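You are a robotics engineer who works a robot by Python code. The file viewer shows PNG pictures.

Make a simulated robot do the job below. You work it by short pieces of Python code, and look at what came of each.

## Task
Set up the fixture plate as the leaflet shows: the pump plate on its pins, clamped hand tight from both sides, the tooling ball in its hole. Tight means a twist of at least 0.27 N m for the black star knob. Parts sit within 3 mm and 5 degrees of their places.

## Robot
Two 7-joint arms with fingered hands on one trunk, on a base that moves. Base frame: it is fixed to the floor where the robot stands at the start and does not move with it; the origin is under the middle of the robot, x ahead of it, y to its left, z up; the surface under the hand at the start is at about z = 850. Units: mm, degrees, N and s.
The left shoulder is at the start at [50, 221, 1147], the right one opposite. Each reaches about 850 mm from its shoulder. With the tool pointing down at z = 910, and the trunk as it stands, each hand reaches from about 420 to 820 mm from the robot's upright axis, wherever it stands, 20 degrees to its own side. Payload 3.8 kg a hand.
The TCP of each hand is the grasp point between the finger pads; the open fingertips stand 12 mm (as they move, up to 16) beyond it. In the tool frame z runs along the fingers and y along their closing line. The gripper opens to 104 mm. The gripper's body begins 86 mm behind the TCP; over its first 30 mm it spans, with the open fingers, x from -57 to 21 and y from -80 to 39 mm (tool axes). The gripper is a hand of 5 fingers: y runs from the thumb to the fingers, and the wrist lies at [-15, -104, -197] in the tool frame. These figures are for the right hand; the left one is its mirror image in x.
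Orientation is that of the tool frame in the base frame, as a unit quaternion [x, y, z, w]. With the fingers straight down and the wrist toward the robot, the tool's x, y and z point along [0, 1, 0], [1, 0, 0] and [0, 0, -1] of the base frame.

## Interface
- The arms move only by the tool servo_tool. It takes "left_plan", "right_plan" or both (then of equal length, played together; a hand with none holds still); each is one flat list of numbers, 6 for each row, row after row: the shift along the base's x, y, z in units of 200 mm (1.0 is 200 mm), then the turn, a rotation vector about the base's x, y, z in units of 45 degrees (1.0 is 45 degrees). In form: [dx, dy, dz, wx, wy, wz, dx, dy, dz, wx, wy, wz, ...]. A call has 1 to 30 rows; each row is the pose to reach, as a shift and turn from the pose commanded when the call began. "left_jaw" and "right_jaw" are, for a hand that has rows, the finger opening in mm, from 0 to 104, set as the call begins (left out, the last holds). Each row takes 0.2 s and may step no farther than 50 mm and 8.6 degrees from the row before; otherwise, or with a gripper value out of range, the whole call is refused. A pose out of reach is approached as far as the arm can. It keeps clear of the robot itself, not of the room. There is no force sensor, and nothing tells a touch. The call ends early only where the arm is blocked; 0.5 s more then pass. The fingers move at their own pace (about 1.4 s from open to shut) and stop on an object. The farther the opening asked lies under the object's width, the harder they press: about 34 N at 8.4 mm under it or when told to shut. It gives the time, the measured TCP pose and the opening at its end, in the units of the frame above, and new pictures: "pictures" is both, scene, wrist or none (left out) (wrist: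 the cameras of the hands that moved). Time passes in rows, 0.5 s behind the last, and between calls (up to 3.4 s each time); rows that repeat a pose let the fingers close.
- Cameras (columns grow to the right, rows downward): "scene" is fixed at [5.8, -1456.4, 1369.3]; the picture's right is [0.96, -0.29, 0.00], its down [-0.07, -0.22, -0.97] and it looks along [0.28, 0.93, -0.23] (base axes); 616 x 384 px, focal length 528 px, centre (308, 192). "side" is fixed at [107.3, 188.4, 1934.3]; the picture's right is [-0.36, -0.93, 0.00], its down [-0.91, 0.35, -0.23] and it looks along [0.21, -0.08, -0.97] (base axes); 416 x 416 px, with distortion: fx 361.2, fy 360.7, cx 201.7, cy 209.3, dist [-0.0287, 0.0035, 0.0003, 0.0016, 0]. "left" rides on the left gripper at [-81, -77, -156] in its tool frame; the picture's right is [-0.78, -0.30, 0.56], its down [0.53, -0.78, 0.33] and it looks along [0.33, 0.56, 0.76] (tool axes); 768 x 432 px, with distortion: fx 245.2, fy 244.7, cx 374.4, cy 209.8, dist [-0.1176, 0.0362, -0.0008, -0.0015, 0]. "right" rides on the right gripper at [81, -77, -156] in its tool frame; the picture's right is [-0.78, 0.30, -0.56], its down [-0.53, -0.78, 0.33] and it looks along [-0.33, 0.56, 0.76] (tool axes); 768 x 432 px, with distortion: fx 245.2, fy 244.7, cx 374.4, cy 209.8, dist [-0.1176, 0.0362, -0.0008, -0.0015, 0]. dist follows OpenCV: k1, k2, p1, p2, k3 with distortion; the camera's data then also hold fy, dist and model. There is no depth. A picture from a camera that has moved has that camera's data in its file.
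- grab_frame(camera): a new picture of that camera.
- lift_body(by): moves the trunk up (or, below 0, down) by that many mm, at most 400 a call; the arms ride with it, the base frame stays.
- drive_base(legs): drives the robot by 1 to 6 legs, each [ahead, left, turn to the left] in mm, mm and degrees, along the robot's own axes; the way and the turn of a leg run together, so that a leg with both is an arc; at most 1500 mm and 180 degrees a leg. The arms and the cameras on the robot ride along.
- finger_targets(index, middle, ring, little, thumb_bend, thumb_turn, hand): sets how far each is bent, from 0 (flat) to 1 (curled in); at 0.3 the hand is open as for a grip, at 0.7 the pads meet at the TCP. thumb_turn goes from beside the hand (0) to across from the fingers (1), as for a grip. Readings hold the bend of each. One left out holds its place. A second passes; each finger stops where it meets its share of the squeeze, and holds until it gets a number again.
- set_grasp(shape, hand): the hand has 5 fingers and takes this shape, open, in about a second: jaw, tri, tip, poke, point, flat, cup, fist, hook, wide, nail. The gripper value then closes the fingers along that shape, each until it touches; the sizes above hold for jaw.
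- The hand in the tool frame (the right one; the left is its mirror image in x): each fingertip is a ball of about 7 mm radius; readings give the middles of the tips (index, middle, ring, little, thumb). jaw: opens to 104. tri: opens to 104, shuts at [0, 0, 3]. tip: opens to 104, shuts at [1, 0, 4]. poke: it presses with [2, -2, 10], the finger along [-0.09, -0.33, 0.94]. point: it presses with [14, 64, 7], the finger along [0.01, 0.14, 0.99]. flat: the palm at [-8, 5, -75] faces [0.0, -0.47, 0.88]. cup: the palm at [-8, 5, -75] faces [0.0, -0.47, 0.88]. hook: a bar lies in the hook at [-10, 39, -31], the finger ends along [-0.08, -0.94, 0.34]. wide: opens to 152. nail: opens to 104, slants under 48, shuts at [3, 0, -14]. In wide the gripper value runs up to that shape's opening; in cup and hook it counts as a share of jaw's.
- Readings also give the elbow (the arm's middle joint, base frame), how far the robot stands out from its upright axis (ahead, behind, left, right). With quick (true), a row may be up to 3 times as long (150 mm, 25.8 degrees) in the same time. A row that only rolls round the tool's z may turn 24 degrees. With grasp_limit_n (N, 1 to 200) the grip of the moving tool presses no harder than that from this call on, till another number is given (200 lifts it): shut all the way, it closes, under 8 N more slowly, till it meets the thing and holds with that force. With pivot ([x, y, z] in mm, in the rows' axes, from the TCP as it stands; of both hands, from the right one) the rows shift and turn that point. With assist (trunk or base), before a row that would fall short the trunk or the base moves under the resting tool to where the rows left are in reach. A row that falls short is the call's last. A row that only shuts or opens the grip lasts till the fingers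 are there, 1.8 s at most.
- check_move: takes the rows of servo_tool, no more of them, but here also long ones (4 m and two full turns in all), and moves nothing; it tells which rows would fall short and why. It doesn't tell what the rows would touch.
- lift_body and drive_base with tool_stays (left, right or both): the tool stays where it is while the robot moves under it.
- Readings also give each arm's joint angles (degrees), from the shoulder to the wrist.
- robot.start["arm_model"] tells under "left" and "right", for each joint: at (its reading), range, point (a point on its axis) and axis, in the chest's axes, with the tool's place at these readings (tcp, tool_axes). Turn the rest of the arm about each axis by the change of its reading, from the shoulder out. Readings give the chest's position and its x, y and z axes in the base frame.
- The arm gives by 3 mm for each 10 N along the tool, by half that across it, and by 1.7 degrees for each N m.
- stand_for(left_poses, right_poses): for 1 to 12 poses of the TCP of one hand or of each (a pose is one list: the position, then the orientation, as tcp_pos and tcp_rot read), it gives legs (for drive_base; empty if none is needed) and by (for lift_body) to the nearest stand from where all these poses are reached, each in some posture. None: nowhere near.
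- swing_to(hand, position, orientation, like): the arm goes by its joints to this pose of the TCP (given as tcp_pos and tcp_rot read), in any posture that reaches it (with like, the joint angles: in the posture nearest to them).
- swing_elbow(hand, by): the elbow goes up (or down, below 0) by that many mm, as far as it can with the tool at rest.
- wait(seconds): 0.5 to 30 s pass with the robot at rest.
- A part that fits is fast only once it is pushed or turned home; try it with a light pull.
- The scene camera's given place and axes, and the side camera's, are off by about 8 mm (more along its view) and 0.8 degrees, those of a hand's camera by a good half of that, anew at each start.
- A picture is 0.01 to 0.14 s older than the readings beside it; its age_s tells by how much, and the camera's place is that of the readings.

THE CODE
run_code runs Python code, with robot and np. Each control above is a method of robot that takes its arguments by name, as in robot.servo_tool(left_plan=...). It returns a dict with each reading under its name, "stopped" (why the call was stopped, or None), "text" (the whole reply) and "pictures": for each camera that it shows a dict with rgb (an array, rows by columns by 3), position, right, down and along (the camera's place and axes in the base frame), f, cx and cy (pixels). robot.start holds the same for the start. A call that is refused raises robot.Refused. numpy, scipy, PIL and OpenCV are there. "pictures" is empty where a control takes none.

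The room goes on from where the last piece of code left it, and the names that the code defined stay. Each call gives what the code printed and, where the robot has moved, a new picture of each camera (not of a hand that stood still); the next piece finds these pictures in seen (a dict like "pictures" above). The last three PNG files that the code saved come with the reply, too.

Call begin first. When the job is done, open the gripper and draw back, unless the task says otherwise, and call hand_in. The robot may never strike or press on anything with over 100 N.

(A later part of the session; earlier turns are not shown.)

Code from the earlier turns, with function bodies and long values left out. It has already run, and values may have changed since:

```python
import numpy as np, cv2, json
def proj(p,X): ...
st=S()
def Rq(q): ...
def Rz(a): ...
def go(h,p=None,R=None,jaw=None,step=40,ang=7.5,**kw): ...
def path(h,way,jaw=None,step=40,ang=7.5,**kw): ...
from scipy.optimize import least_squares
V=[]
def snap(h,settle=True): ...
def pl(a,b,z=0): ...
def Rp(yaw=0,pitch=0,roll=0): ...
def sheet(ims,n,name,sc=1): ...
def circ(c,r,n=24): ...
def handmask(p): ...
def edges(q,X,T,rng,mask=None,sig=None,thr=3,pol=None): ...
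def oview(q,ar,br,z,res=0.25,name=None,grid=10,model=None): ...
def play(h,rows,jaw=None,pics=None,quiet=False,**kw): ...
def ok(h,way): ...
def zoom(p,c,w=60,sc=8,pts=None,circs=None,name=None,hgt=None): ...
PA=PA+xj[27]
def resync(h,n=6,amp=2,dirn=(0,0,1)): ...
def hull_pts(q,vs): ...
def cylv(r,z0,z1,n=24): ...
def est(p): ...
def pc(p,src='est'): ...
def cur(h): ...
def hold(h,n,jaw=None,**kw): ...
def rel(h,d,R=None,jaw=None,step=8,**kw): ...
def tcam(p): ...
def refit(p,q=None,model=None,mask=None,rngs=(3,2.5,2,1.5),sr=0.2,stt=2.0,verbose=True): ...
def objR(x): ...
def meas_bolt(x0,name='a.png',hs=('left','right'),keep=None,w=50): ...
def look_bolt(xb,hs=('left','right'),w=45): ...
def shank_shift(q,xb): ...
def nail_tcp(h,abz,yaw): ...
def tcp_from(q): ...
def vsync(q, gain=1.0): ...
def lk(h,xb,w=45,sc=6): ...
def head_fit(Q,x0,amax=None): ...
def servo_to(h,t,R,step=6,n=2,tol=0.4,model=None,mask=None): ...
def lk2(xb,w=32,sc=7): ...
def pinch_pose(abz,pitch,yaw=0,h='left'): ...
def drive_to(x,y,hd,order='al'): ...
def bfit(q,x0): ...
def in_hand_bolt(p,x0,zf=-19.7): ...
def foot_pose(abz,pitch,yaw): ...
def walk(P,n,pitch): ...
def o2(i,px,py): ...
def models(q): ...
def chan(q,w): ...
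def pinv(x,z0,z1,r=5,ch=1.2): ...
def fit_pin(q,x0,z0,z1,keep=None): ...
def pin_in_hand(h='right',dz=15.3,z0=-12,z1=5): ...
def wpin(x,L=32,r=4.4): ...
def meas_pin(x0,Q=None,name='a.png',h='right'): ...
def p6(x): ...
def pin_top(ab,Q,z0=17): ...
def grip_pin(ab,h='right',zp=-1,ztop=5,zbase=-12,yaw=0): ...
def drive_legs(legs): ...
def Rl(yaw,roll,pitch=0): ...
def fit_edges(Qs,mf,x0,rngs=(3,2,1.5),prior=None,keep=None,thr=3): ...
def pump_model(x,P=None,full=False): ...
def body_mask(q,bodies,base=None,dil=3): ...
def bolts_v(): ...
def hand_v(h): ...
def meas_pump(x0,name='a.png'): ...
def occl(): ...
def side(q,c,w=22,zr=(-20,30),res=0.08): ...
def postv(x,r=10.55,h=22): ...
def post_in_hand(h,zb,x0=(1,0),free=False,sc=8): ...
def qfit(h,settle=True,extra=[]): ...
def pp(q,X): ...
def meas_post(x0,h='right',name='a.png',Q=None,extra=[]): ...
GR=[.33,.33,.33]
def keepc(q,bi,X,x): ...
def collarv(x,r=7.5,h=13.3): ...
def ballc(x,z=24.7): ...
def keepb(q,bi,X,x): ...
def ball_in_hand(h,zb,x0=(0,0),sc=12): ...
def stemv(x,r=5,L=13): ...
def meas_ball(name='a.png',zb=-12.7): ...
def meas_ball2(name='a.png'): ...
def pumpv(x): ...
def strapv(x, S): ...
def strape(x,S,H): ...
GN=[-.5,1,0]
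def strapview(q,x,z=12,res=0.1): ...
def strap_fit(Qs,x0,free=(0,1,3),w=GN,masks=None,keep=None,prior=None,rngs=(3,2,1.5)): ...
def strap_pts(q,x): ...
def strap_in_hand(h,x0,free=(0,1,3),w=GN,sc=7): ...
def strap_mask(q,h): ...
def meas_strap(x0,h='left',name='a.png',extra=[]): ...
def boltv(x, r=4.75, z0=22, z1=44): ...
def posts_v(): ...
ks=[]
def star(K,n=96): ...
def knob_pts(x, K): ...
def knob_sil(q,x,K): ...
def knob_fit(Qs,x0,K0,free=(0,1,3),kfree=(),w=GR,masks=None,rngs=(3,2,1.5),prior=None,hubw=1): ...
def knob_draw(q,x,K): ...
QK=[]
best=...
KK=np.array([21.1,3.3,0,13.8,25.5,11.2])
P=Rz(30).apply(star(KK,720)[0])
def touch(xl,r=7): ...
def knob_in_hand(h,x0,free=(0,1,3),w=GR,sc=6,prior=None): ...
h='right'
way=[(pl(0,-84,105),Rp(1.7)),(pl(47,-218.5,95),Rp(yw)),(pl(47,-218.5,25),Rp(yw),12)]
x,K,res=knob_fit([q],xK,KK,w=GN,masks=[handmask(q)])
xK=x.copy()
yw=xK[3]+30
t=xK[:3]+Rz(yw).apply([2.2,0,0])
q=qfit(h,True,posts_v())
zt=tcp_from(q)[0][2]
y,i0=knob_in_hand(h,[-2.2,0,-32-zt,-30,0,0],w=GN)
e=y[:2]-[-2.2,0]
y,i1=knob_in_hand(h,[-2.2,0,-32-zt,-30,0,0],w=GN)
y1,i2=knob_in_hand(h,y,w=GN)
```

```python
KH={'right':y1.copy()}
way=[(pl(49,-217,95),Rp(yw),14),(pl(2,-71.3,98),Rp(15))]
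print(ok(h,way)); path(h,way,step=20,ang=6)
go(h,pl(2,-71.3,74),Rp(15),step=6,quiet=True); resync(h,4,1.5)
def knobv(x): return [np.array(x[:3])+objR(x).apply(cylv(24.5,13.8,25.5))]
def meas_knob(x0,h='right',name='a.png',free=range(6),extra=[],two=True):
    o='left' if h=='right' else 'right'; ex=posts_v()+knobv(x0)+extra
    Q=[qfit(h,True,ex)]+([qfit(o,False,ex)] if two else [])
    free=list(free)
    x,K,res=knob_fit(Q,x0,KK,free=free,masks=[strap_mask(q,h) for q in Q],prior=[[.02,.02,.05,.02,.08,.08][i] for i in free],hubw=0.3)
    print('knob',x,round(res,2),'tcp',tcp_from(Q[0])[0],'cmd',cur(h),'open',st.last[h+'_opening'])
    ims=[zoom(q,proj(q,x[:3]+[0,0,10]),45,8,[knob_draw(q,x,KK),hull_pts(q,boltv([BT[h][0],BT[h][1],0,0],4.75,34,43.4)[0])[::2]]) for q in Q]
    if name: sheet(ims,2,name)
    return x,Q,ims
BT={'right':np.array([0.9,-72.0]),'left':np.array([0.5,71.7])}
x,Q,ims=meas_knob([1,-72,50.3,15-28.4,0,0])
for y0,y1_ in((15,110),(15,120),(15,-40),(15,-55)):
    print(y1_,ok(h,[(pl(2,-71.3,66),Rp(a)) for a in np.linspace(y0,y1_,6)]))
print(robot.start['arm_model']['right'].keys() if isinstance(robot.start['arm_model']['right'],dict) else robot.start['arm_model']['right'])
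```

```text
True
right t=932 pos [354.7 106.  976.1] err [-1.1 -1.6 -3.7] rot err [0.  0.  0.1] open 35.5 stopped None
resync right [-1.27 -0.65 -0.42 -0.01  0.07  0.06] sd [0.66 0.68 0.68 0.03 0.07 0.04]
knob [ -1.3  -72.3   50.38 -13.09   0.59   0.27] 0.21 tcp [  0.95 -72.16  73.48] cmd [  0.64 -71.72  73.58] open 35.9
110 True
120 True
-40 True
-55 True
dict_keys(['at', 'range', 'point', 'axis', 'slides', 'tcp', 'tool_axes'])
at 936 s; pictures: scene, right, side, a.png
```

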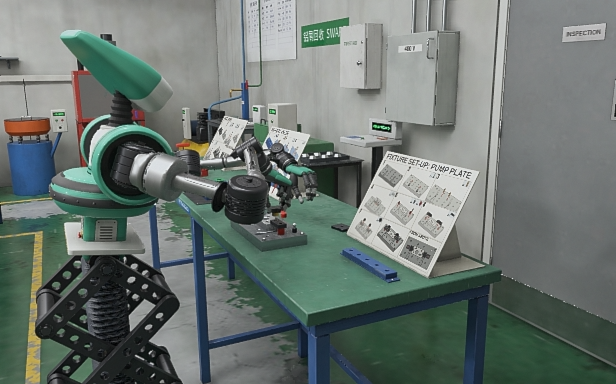

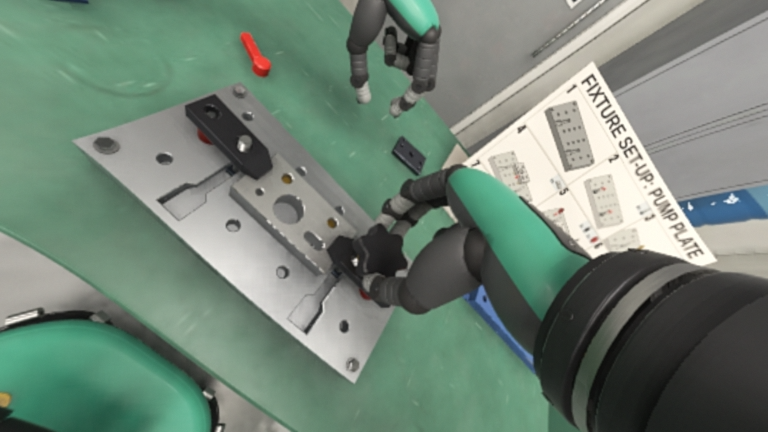

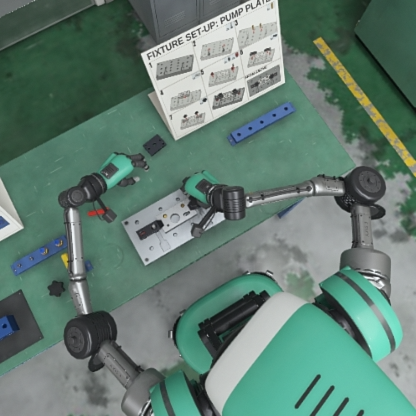

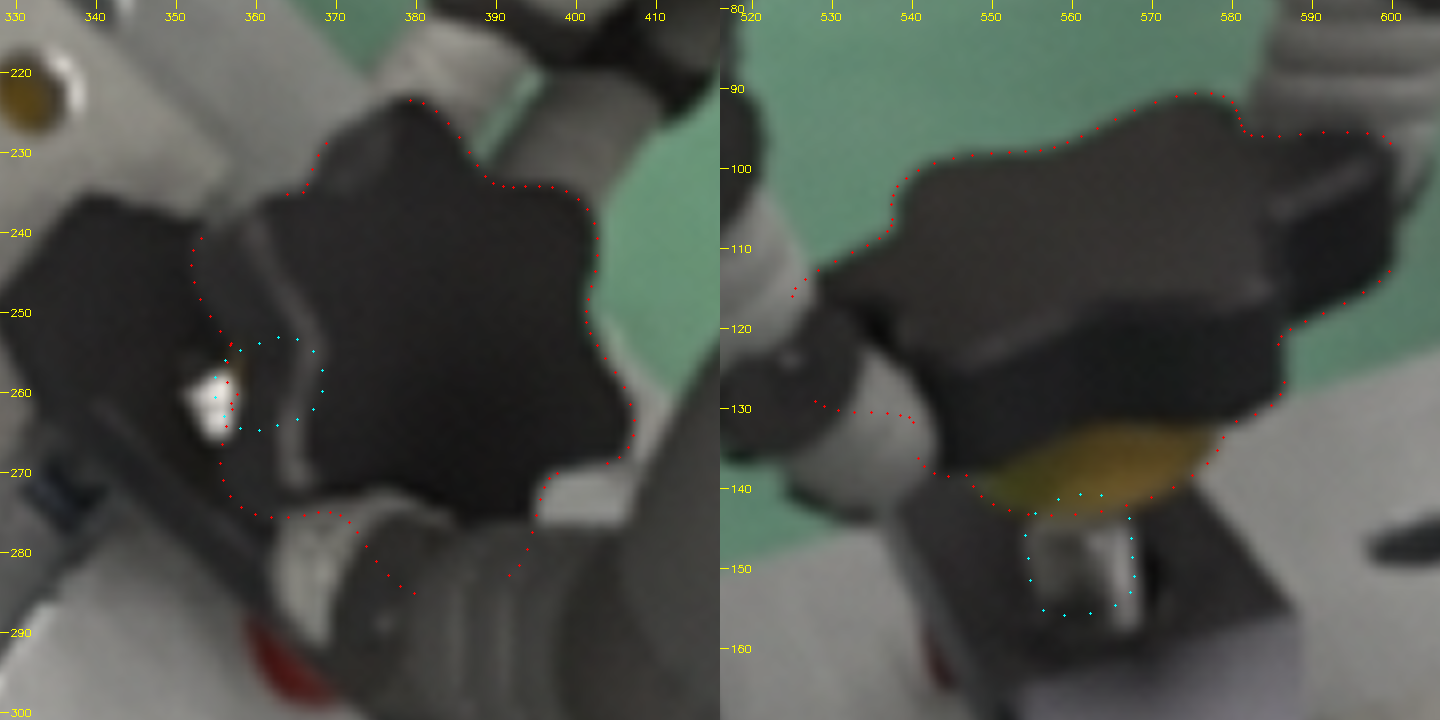

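```python
BT['right']=np.array([0.7,-72.0])
OFF={'right':np.array([-2.0,0.3,-23.2])}
def kpose(h,yaw,z,d=(0,0)):
    # TCP pose that puts the knob's hub bottom on the bolt axis at height z
    c=np.r_[BT[h]+d,z]-Rz(yaw).apply(OFF[h]); return pl(*c),Rp(yaw)
def turn(h,y0,y1,z0,z1,da=6,d=(0,0),tail=1,**kw):
    n=int(np.ceil(abs(y1-y0)/da)); s=np.linspace(0,1,n+1)[1:]
    rows=[kpose(h,y0+(y1-y0)*u,z0+(z1-z0)*u,d) for u in s]; rows+=[rows[-1]]*tail
    return play(h,rows,**kw)
go(h,*kpose(h,15,51),step=3,quiet=True)
log=[]; yaw=15
for y1_ in(-20,10,40,70,100,110):
    turn(h,yaw,y1_,51,51,quiet=True); yaw=y1_
    r=st.last; e=Rz(-PA).apply(np.array(r['right_tcp_pos'])-st.cmd[h][0])
    q=qfit(h,True,posts_v()+knobv([0,-72,51,0,0,0])); t,R=tcp_from(q)
    print(yaw,'read err',e.round(1),'plate err',(t-cur(h)).round(2),'rot',np.degrees((Rz(PA)*R*st.cmd[h][1].inv()).as_rotvec()).round(2),'open',r['right_opening'],r['right_joint angles'])
x,Q,ims=meas_knob([0.7,-72,51,110-28.2,0,0])
```

```text
-20 read err [-0.8 -1.1 -0.2] plate err [ 0.48 -0.92 -0.02] rot [-0.32  0.14 -0.2 ] open 36.0 [79.0, 32.7, -70.7, 117.3, 41.2, -108.6, 89.3]
10 read err [ 0.6  0.1 -0.1] plate err [ 0.86 -0.06 -0.35] rot [-0.09 -0.23 -0.11] open 36.0 [77.8, 43.2, -68.9, 121.8, 47.8, -86.4, 61.8]
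40 read err [ 0.6 -1.1  0.5] plate err [ 0.89 -1.04 -0.45] rot [ 0.05 -0.24 -0.06] open 36.0 [75.8, 49.2, -65.5, 118.2, 64.9, -69.4, 26.0]
70 read err [1.2 0.2 0.9] plate err [ 0.33 -0.1   0.48] rot [-0.14 -0.18 -0.13] open 36.0 [76.1, 47.3, -63.6, 108.0, 87.7, -67.8, -14.9]
100 read err [ 0.3 -0.6 -0.3] plate err [-0.51 -0.68  0.6 ] rot [ 0.03  0.03 -0.2 ] open 35.2 [76.4, 39.5, -61.3, 94.1, 102.6, -81.1, -50.0]
110 read err [-0.7 -1.5 -0.9] plate err [ 0.59 -0.84 -0.06] rot [ 0.24  0.09 -0.03] open 35.2 [78.5, 36.4, -62.8, 88.7, 106.4, -86.4, -60.4]
knob [  0.24 -72.35  51.37  83.3    1.94  -0.88] 0.23 tcp [  0.96 -70.88  74.13] cmd [  0.3  -70.02  74.2 ] open 35.2
at 949 s; pictures: scene, right, side, a.png
```

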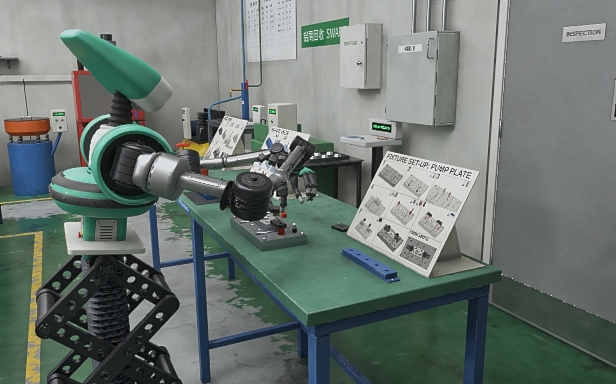

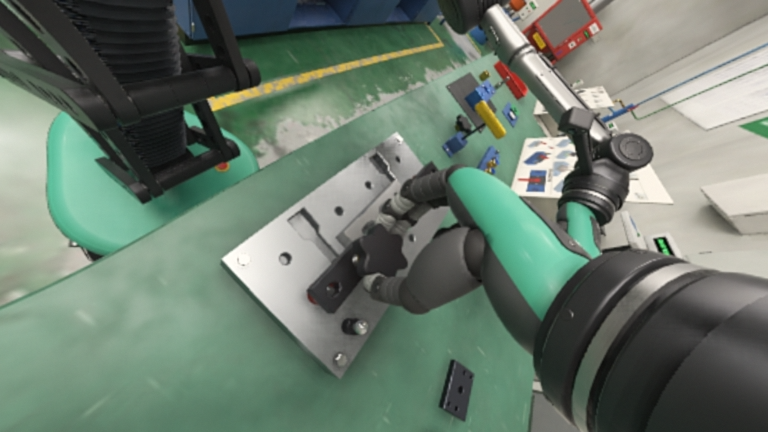

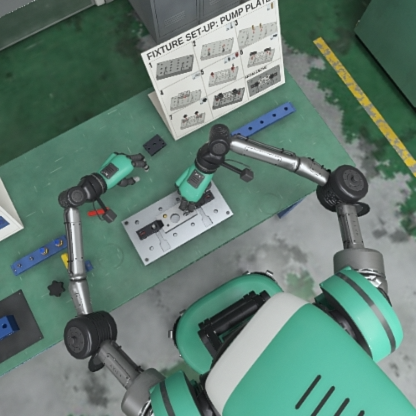

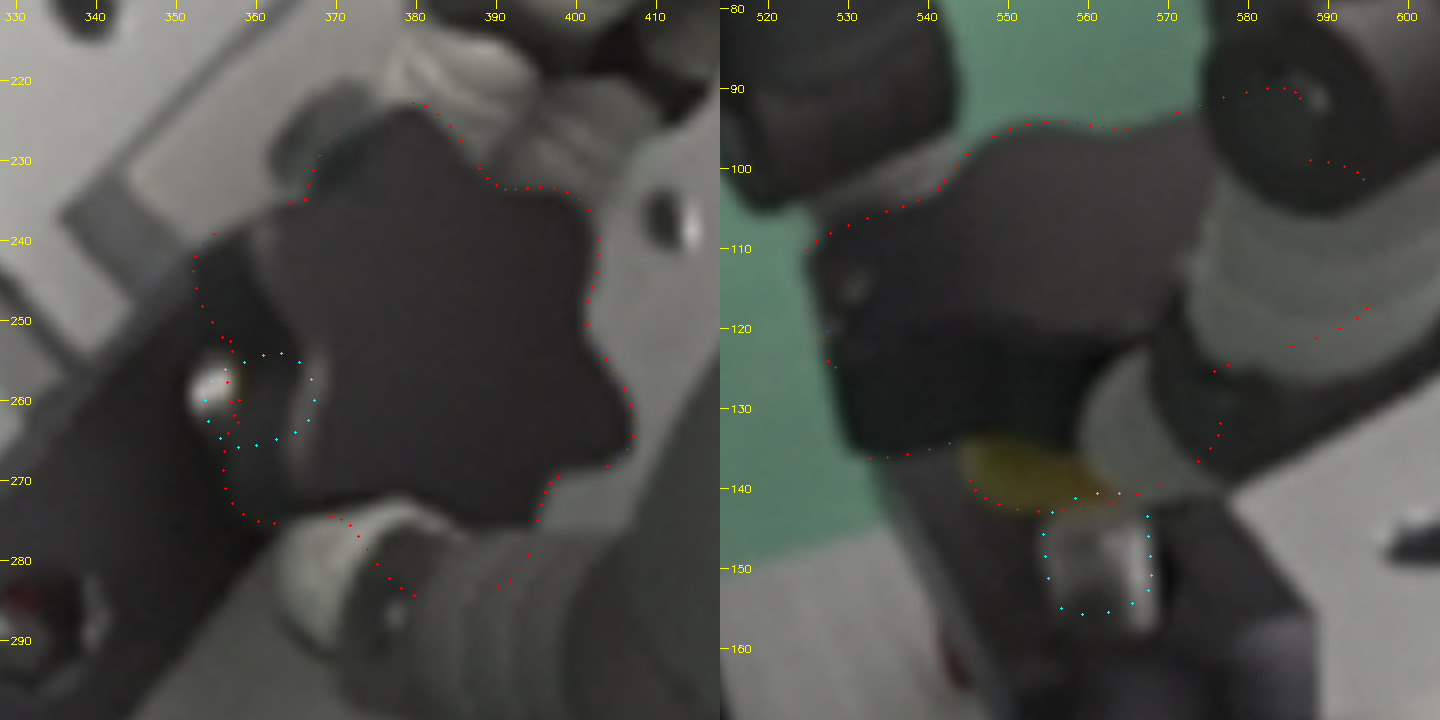

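```python
d=np.array([0.2,0.4]); ims=[]
for z in(45,42,40):
    go(h,*kpose(h,110,z,d),step=1.2,quiet=True)
    x,Q,im=meas_knob([0.7,-72,z,110-27,1,-0.5],name=None); ims+=im
    if x[2]>z+1.3: break
sheet(ims,2,'a.png',0.7)
```

```text
knob [  1.39 -71.31  45.49  81.89   1.33  -1.02] 0.25 tcp [  2.12 -69.69  68.23] cmd [  0.5  -69.62  68.2 ] open 35.4
knob [  1.14 -70.84  42.8   82.31   2.23  -1.7 ] 0.25 tcp [  1.79 -69.32  65.71] cmd [  0.5  -69.62  65.2 ] open 34.8
knob [ -0.18 -70.4   41.7   83.89   1.76  -2.04] 0.26 tcp [  0.07 -69.19  64.06] cmd [  0.5  -69.62  63.2 ] open 34.8
at 954 s; pictures: scene, right, side, a.png
```

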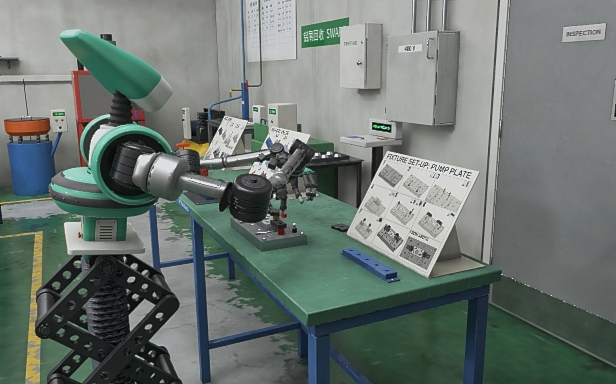

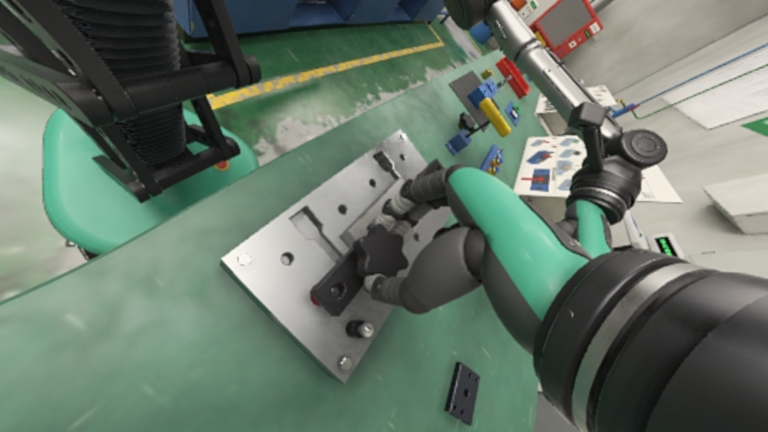

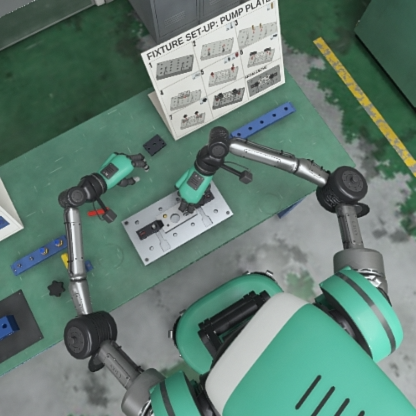

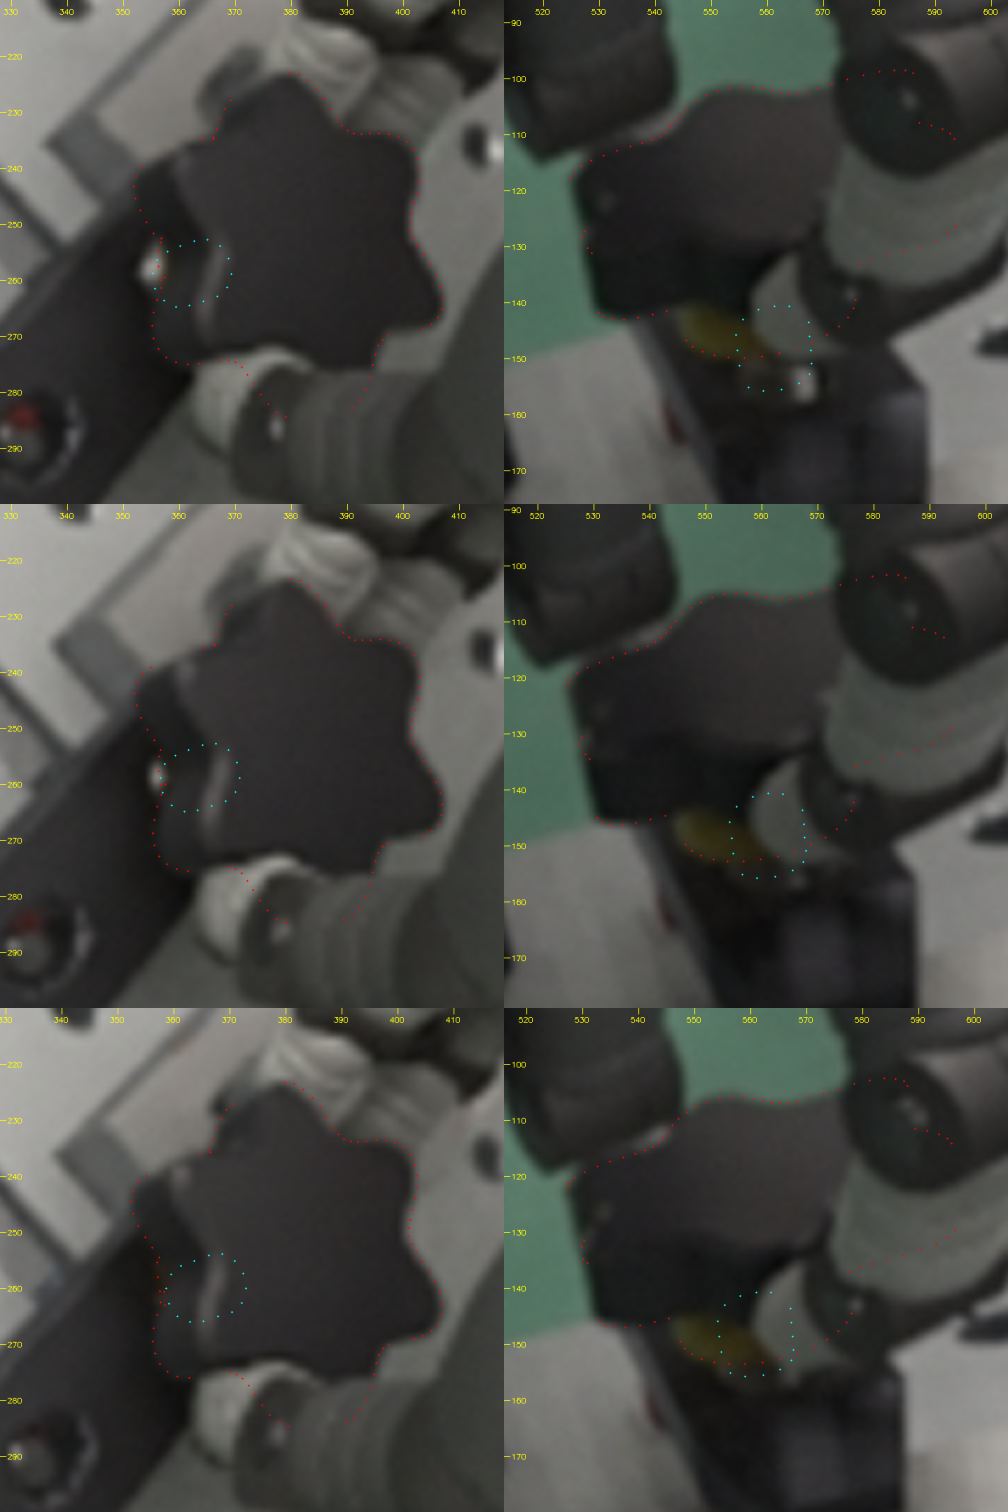

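```python
d=np.array([0.4,-0.9]); ims=[]
for z in(40,38):
    go(h,*kpose(h,110,z,d),step=1.0,quiet=True)
    x,Q,im=meas_knob([0.7,-72,41,110-27,1,-0.5],name=None); ims+=im
    if x[2]>z+2.5: break
sheet(ims,2,'a.png',0.9)
```

```text
knob [ -0.06 -71.43  41.74  83.62   1.25  -1.74] 0.16 tcp [  0.63 -70.3   64.22] cmd [  0.7  -70.92  63.2 ] open 35.1
knob [ -0.07 -71.06  41.56  82.84   1.83  -1.81] 0.21 tcp [  0.87 -69.74  63.77] cmd [  0.7  -70.92  61.2 ] open 35.1
at 956 s; pictures: scene, side, a.png
```

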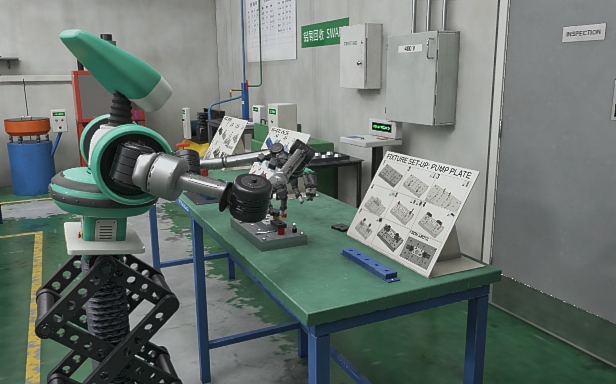

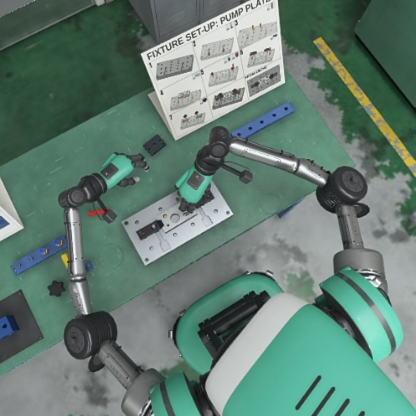

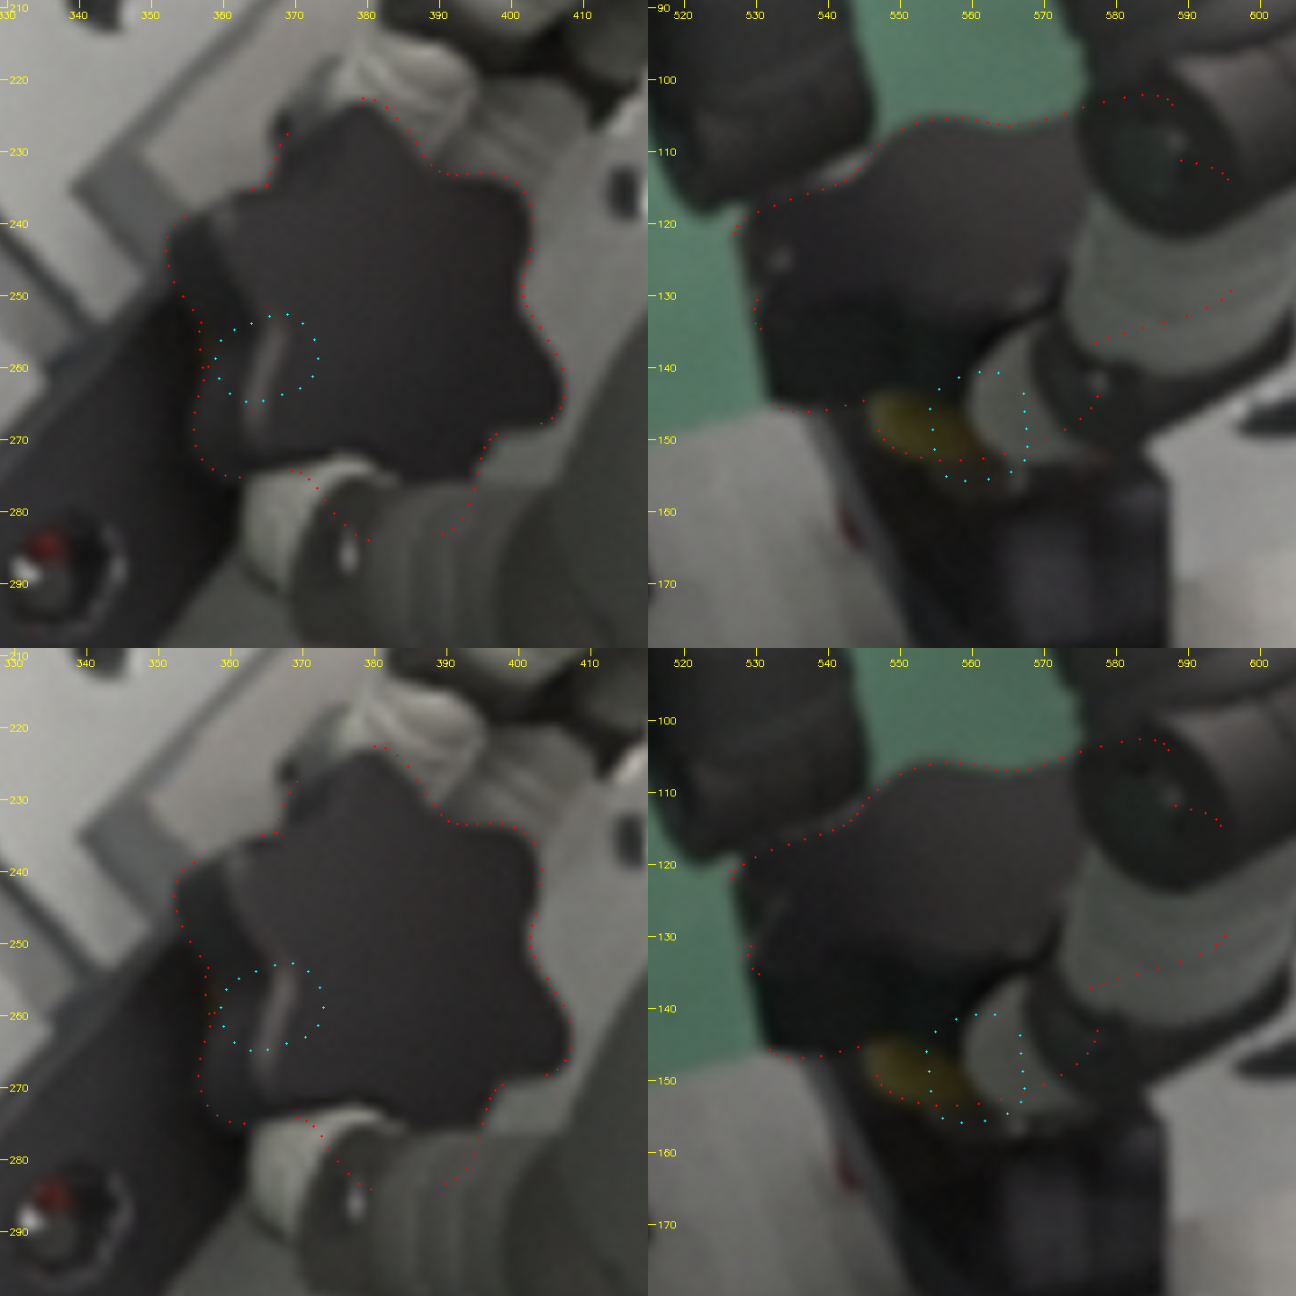

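```python
d=np.array([0.0,-0.2]); yaw=110; ims=[]; zc=38.7
for y1_ in(80,40,10,-20):
    turn(h,yaw,y1_,zc,zc-0.1,d=d,da=5,quiet=True); yaw=y1_; zc-=0.1
    x,Q,im=meas_knob([0.5,-72,41.3,yaw-27.5,0.5,-0.5],name=None); ims+=im
    print('   rot err',np.degrees((Rq(st.last['right_tcp_rot'])*st.cmd[h][1].inv()).as_rotvec()).round(2),'lobe rel',round(x[3]-yaw,1))
sheet(ims[2:],2,'a.png',0.7)
```

```text
knob [  0.2  -72.38  40.48  55.72  -1.13  -2.44] 0.22 tcp [  1.33 -70.24  63.73] cmd [  1.34 -70.28  61.8 ] open 36.6
   rot err [-0.11  0.   -0.12] lobe rel -24.3
knob [ -0.94 -73.6   39.45  14.83   2.92   0.63] 0.15 tcp [  2.24 -71.37  63.26] cmd [  2.42 -71.14  61.7 ] open 35.8
   rot err [-0.04 -0.11 -0.15] lobe rel -25.2
knob [  0.41 -72.72  40.42 -16.35   1.74  -0.64] 0.18 tcp [  3.19 -73.58  62.81] cmd [  2.72 -72.15  61.6 ] open 36.2
   rot err [ 0.    0.   -0.03] lobe rel -26.4
knob [  1.54 -73.02  40.09 -45.03   1.97  -0.32] 0.12 tcp [  3.57 -74.6   62.25] cmd [  2.48 -73.17  61.5 ] open 36.3
   rot err [-0.15  0.18  0.12] lobe rel -25.0
at 965 s; pictures: scene, right, side, a.png
```

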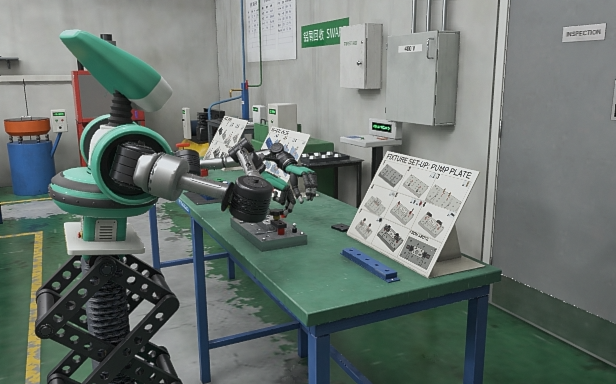

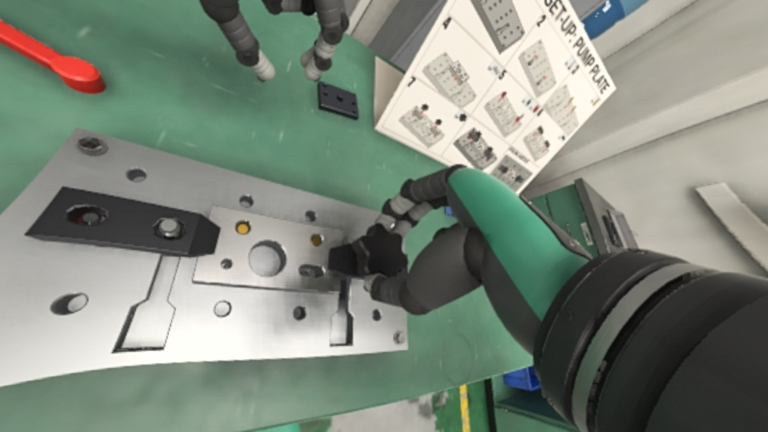

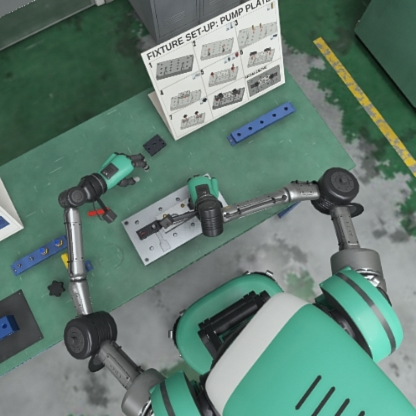

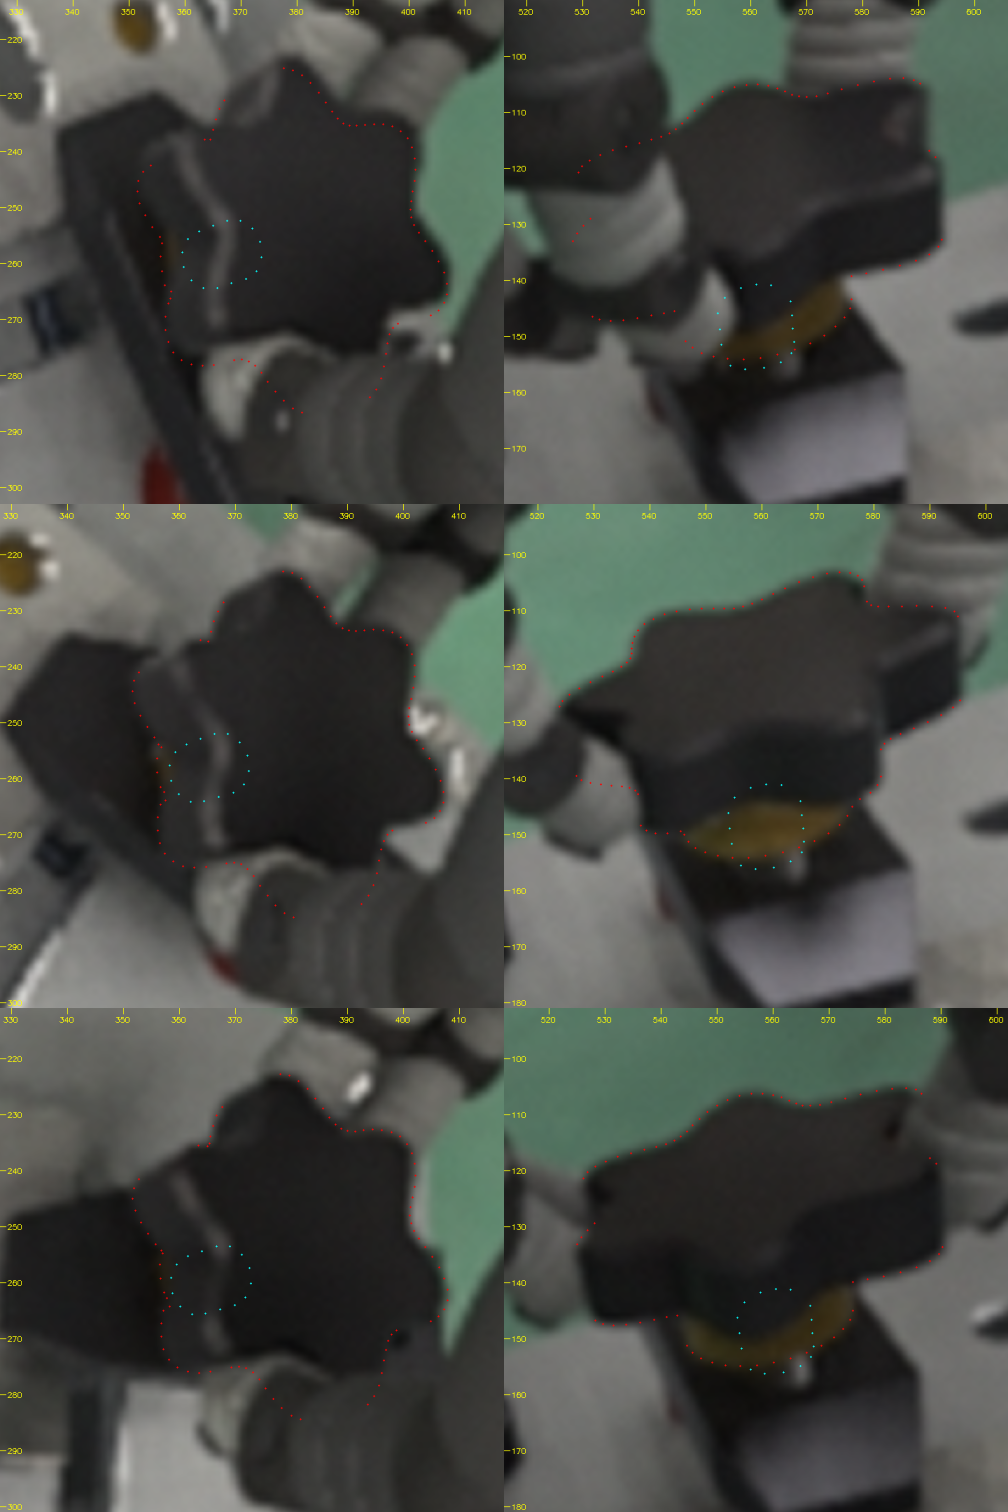

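```python
def release_measure(h,yaw,x0,name=None,zc=None):
    z=x0[2] if zc is None else zc
    play(h,[kpose(h,yaw,z)]*4,jaw=62,quiet=True)
    return meas_knob(x0,h=h,name=name)
x,Q,im0=release_measure(h,-20,[0.7,-72,40.2,-45,0,0])
print(x)
sheet(im0,2,'a.png')
```

```text
knob [ -0.23 -73.23  39.89 -45.2    1.01   0.07] 0.19 tcp [  3.99 -74.36  62.9 ] cmd [  2.48 -72.97  63.4 ] open 60.3
[ -0.23 -73.23  39.89 -45.2    1.01   0.07]
at 967 s; pictures: scene, right, side, a.png
```

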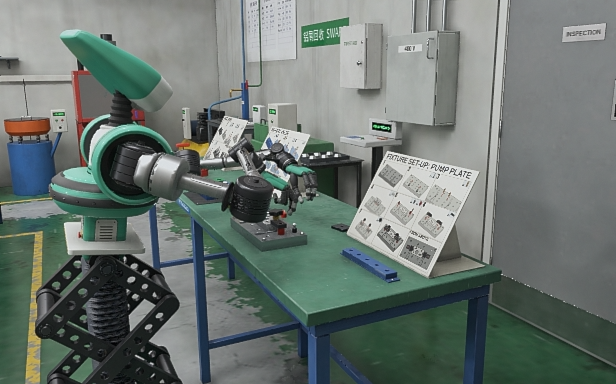

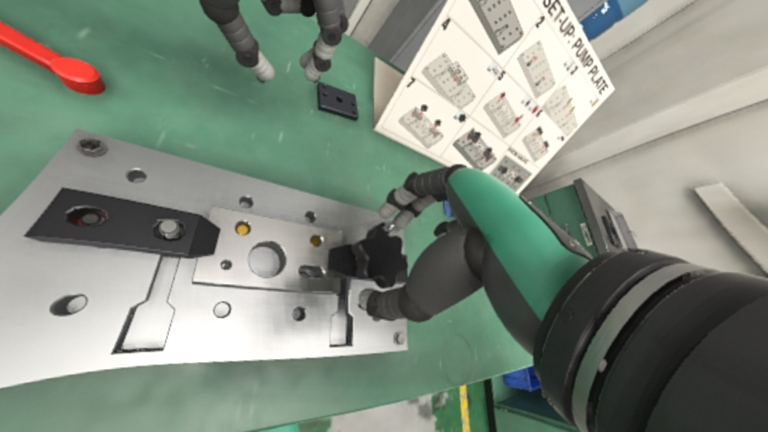

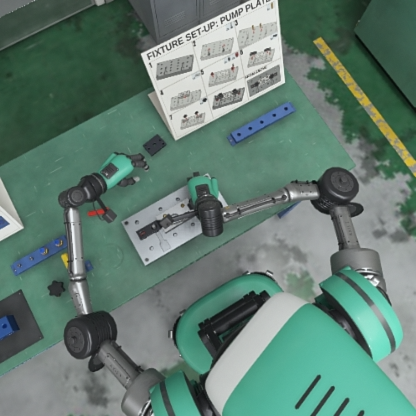

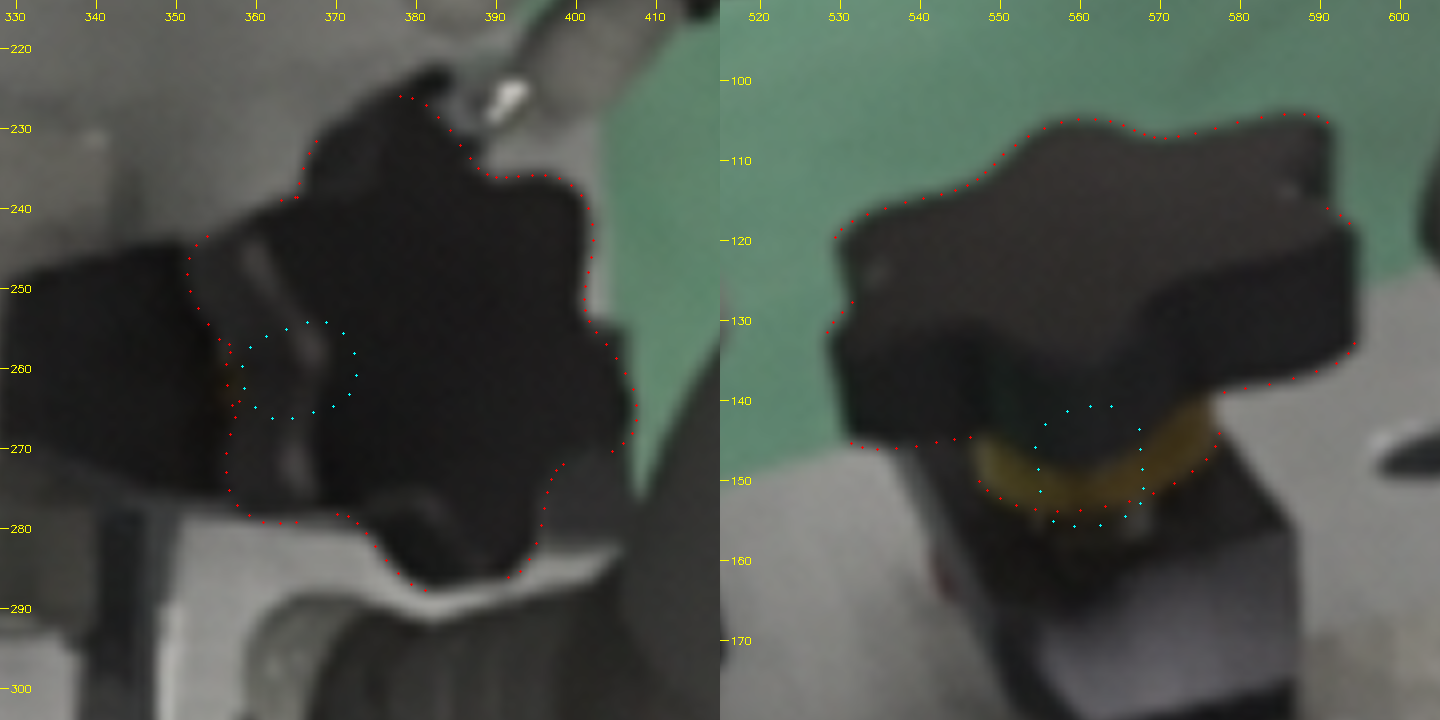

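```python
YR={'right':(110,-20),'left':(25,-105)}
KS={'right':dict(x=x.copy(),tot=0,yaw=-20,log=[])}
def stroke(h,force=12,press=1.0,span=None,da=6,d=(0,0),name=None,release=True):
    S=KS[h]; x=S['x']; ymax,yend=YR[h]
    ys=x[3]+30+60*np.floor((ymax-(x[3]+30))/60); z=x[2]
    turn(h,S['yaw'],ys,z,z,da=8.4,tail=2,quiet=True)
    play(h,[kpose(h,ys,z,d)]*2,jaw=46,grasp_limit_n=force,quiet=True); play(h,[kpose(h,ys,z,d)]*4,jaw=0,grasp_limit_n=force,quiet=True)
    o0=st.last[h+'_opening']; ye=yend if span is None else ys-span
    r=turn(h,ys,ye,z-press*0.5,z-press-0.3,da=da,d=d,tail=1,quiet=True); S['yaw']=ye
    rot=np.degrees((Rq(r[h+'_tcp_rot'])*st.cmd[h][1].inv()).as_rotvec()); o1=r[h+'_opening']
    x0=x.copy(); x0[3]=x[3]-(ys-ye)+4; x0[2]=z-0.5; x0[4:]=0; x0[:2]=BT[h]
    if release: play(h,[kpose(h,ye,z-press)]*4,jaw=62,quiet=True)
    xn,Q,im=meas_knob(x0,h=h,name=name); S['tot']+=x[3]-xn[3]
    print('   stroke',round(ys,1),'->',round(ye,1),'knob turned',round(x[3]-xn[3],1),'total',round(S['tot']),'z',round(xn[2],2),'open',o0,o1,'rot err',rot.round(2))
    S['x']=xn; S['log'].append((S['tot'],)+tuple(xn)); return im,x[3]-xn[3],ys-ye
ims=[]
for k in range(2):
    im,dk,dh=stroke('right',d=(0,0.2)); ims+=im
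    if dk<dh-20: break
sheet(ims,2,'a.png',0.8)
```

```text
knob [  -0.32  -73.26   39.34 -166.43    0.83    0.05] 0.21 tcp [  2.13 -73.72  62.34] cmd [  2.48 -72.97  62.09] open 61.8
   stroke 104.8 -> -20 knob turned 121.2 total 121 z 39.34 open 35.4 35.0 rot err [-0.25 -0.06  0.04]
knob [  -0.15  -73.37   38.84 -285.62    0.46   -0.03] 0.18 tcp [  2.78 -74.27  61.17] cmd [  2.48 -72.97  61.54] open 61.5
   stroke 103.6 -> -20 knob turned 119.2 total 240 z 38.84 open 36.2 35.2 rot err [ 0.13 -0.34 -0.21]
at 995 s; pictures: scene, side, a.png
```

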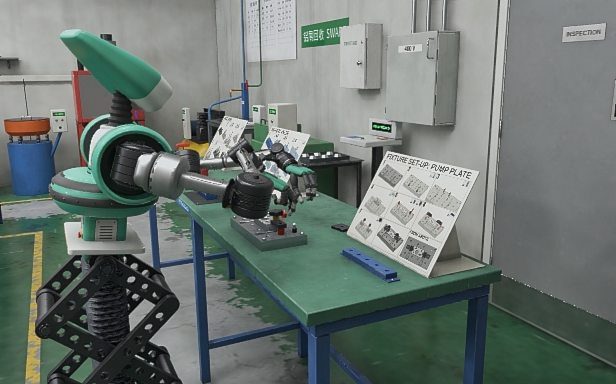

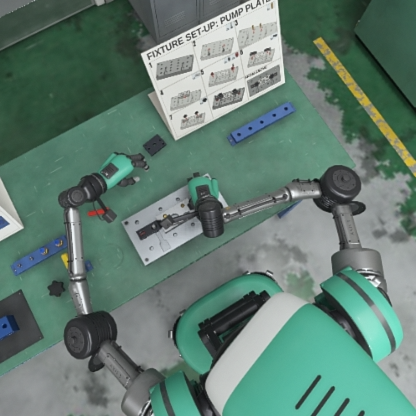

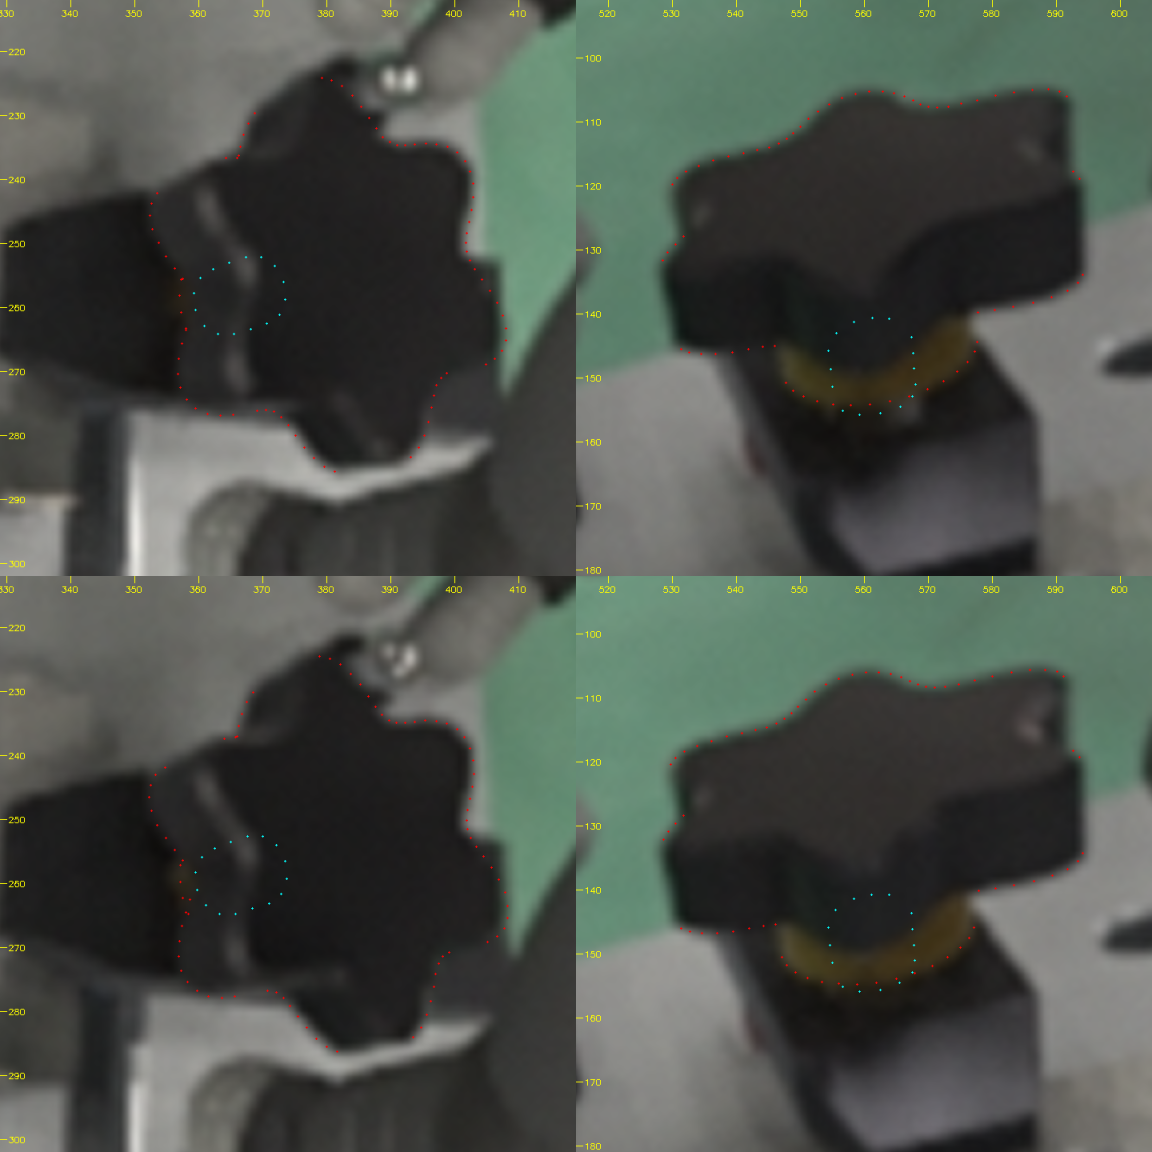

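```python
ims=[]
for k in range(7):
    im,dk,dh=stroke('right',d=(0,0.2)); ims+=im
    if dk<dh-15 or np.abs(KS['right']['x'][:2]-BT['right']).max()>3: break
sheet(ims[-2:],2,'a.png')
```

```text
knob [  -0.24  -72.99   38.54 -407.94    0.7    -0.37] 0.17 tcp [  2.34 -74.14  60.36] cmd [  2.48 -72.97  61.04] open 62.4
   stroke 104.4 -> -20 knob turned 122.3 total 363 z 38.54 open 36.9 35.5 rot err [ 0.09  0.07 -0.05]
knob [  -0.29  -73.3    37.89 -526.14    0.91    0.04] 0.21 tcp [  2.91 -74.24  60.15] cmd [  2.48 -72.97  60.74] open 62.1
   stroke 102.1 -> -20 knob turned 118.2 total 481 z 37.89 open 35.4 35.6 rot err [-0.29  0.35  0.2 ]
knob [  -0.07  -73.1    37.47 -645.9     0.78   -0.01] 0.22 tcp [  3.01 -74.33  59.39] cmd [  2.48 -72.97  60.09] open 61.3
   stroke 103.9 -> -20 knob turned 119.8 total 601 z 37.47 open 35.3 36.1 rot err [ 0.1   0.23 -0.12]
knob [  -0.32  -73.52   36.75 -764.53    0.89    0.1 ] 0.19 tcp [  3.27 -73.76  58.86] cmd [  2.48 -72.97  59.67] open 63.4
   stroke 104.1 -> -20 knob turned 118.6 total 719 z 36.75 open 37.1 35.3 rot err [ 0.07 -0.09 -0.05]
knob [  -0.06  -73.25   36.34 -886.64    0.51   -0.01] 0.19 tcp [  3.21 -74.04  57.82] cmd [  2.48 -72.97  58.95] open 61.9
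   stroke 105.5 -> -20 knob turned 122.1 total 841 z 36.34 open 36.0 35.4 rot err [-0.15  0.18 -0.37]
knob [   -0.32   -73.37    35.82 -1000.07     0.91    -0.22] 0.17 tcp [  3.87 -74.82  57.52] cmd [  2.48 -72.97  58.54] open 60.8
   stroke 103.4 -> -20 knob turned 113.4 total 955 z 35.82 open 36.1 33.9 rot err [ 0.    0.   -0.05]
knob [   -0.12   -73.27    35.32 -1124.07     0.55    -0.06] 0.17 tcp [  3.35 -73.57  57.19] cmd [  2.48 -72.97  58.02] open 61.9
   stroke 109.9 -> -20 knob turned 124.0 total 1079 z 35.32 open 36.7 35.6 rot err [ 0.09  0.07 -0.05]
at 1093 s; pictures: scene, right, side, a.png
```

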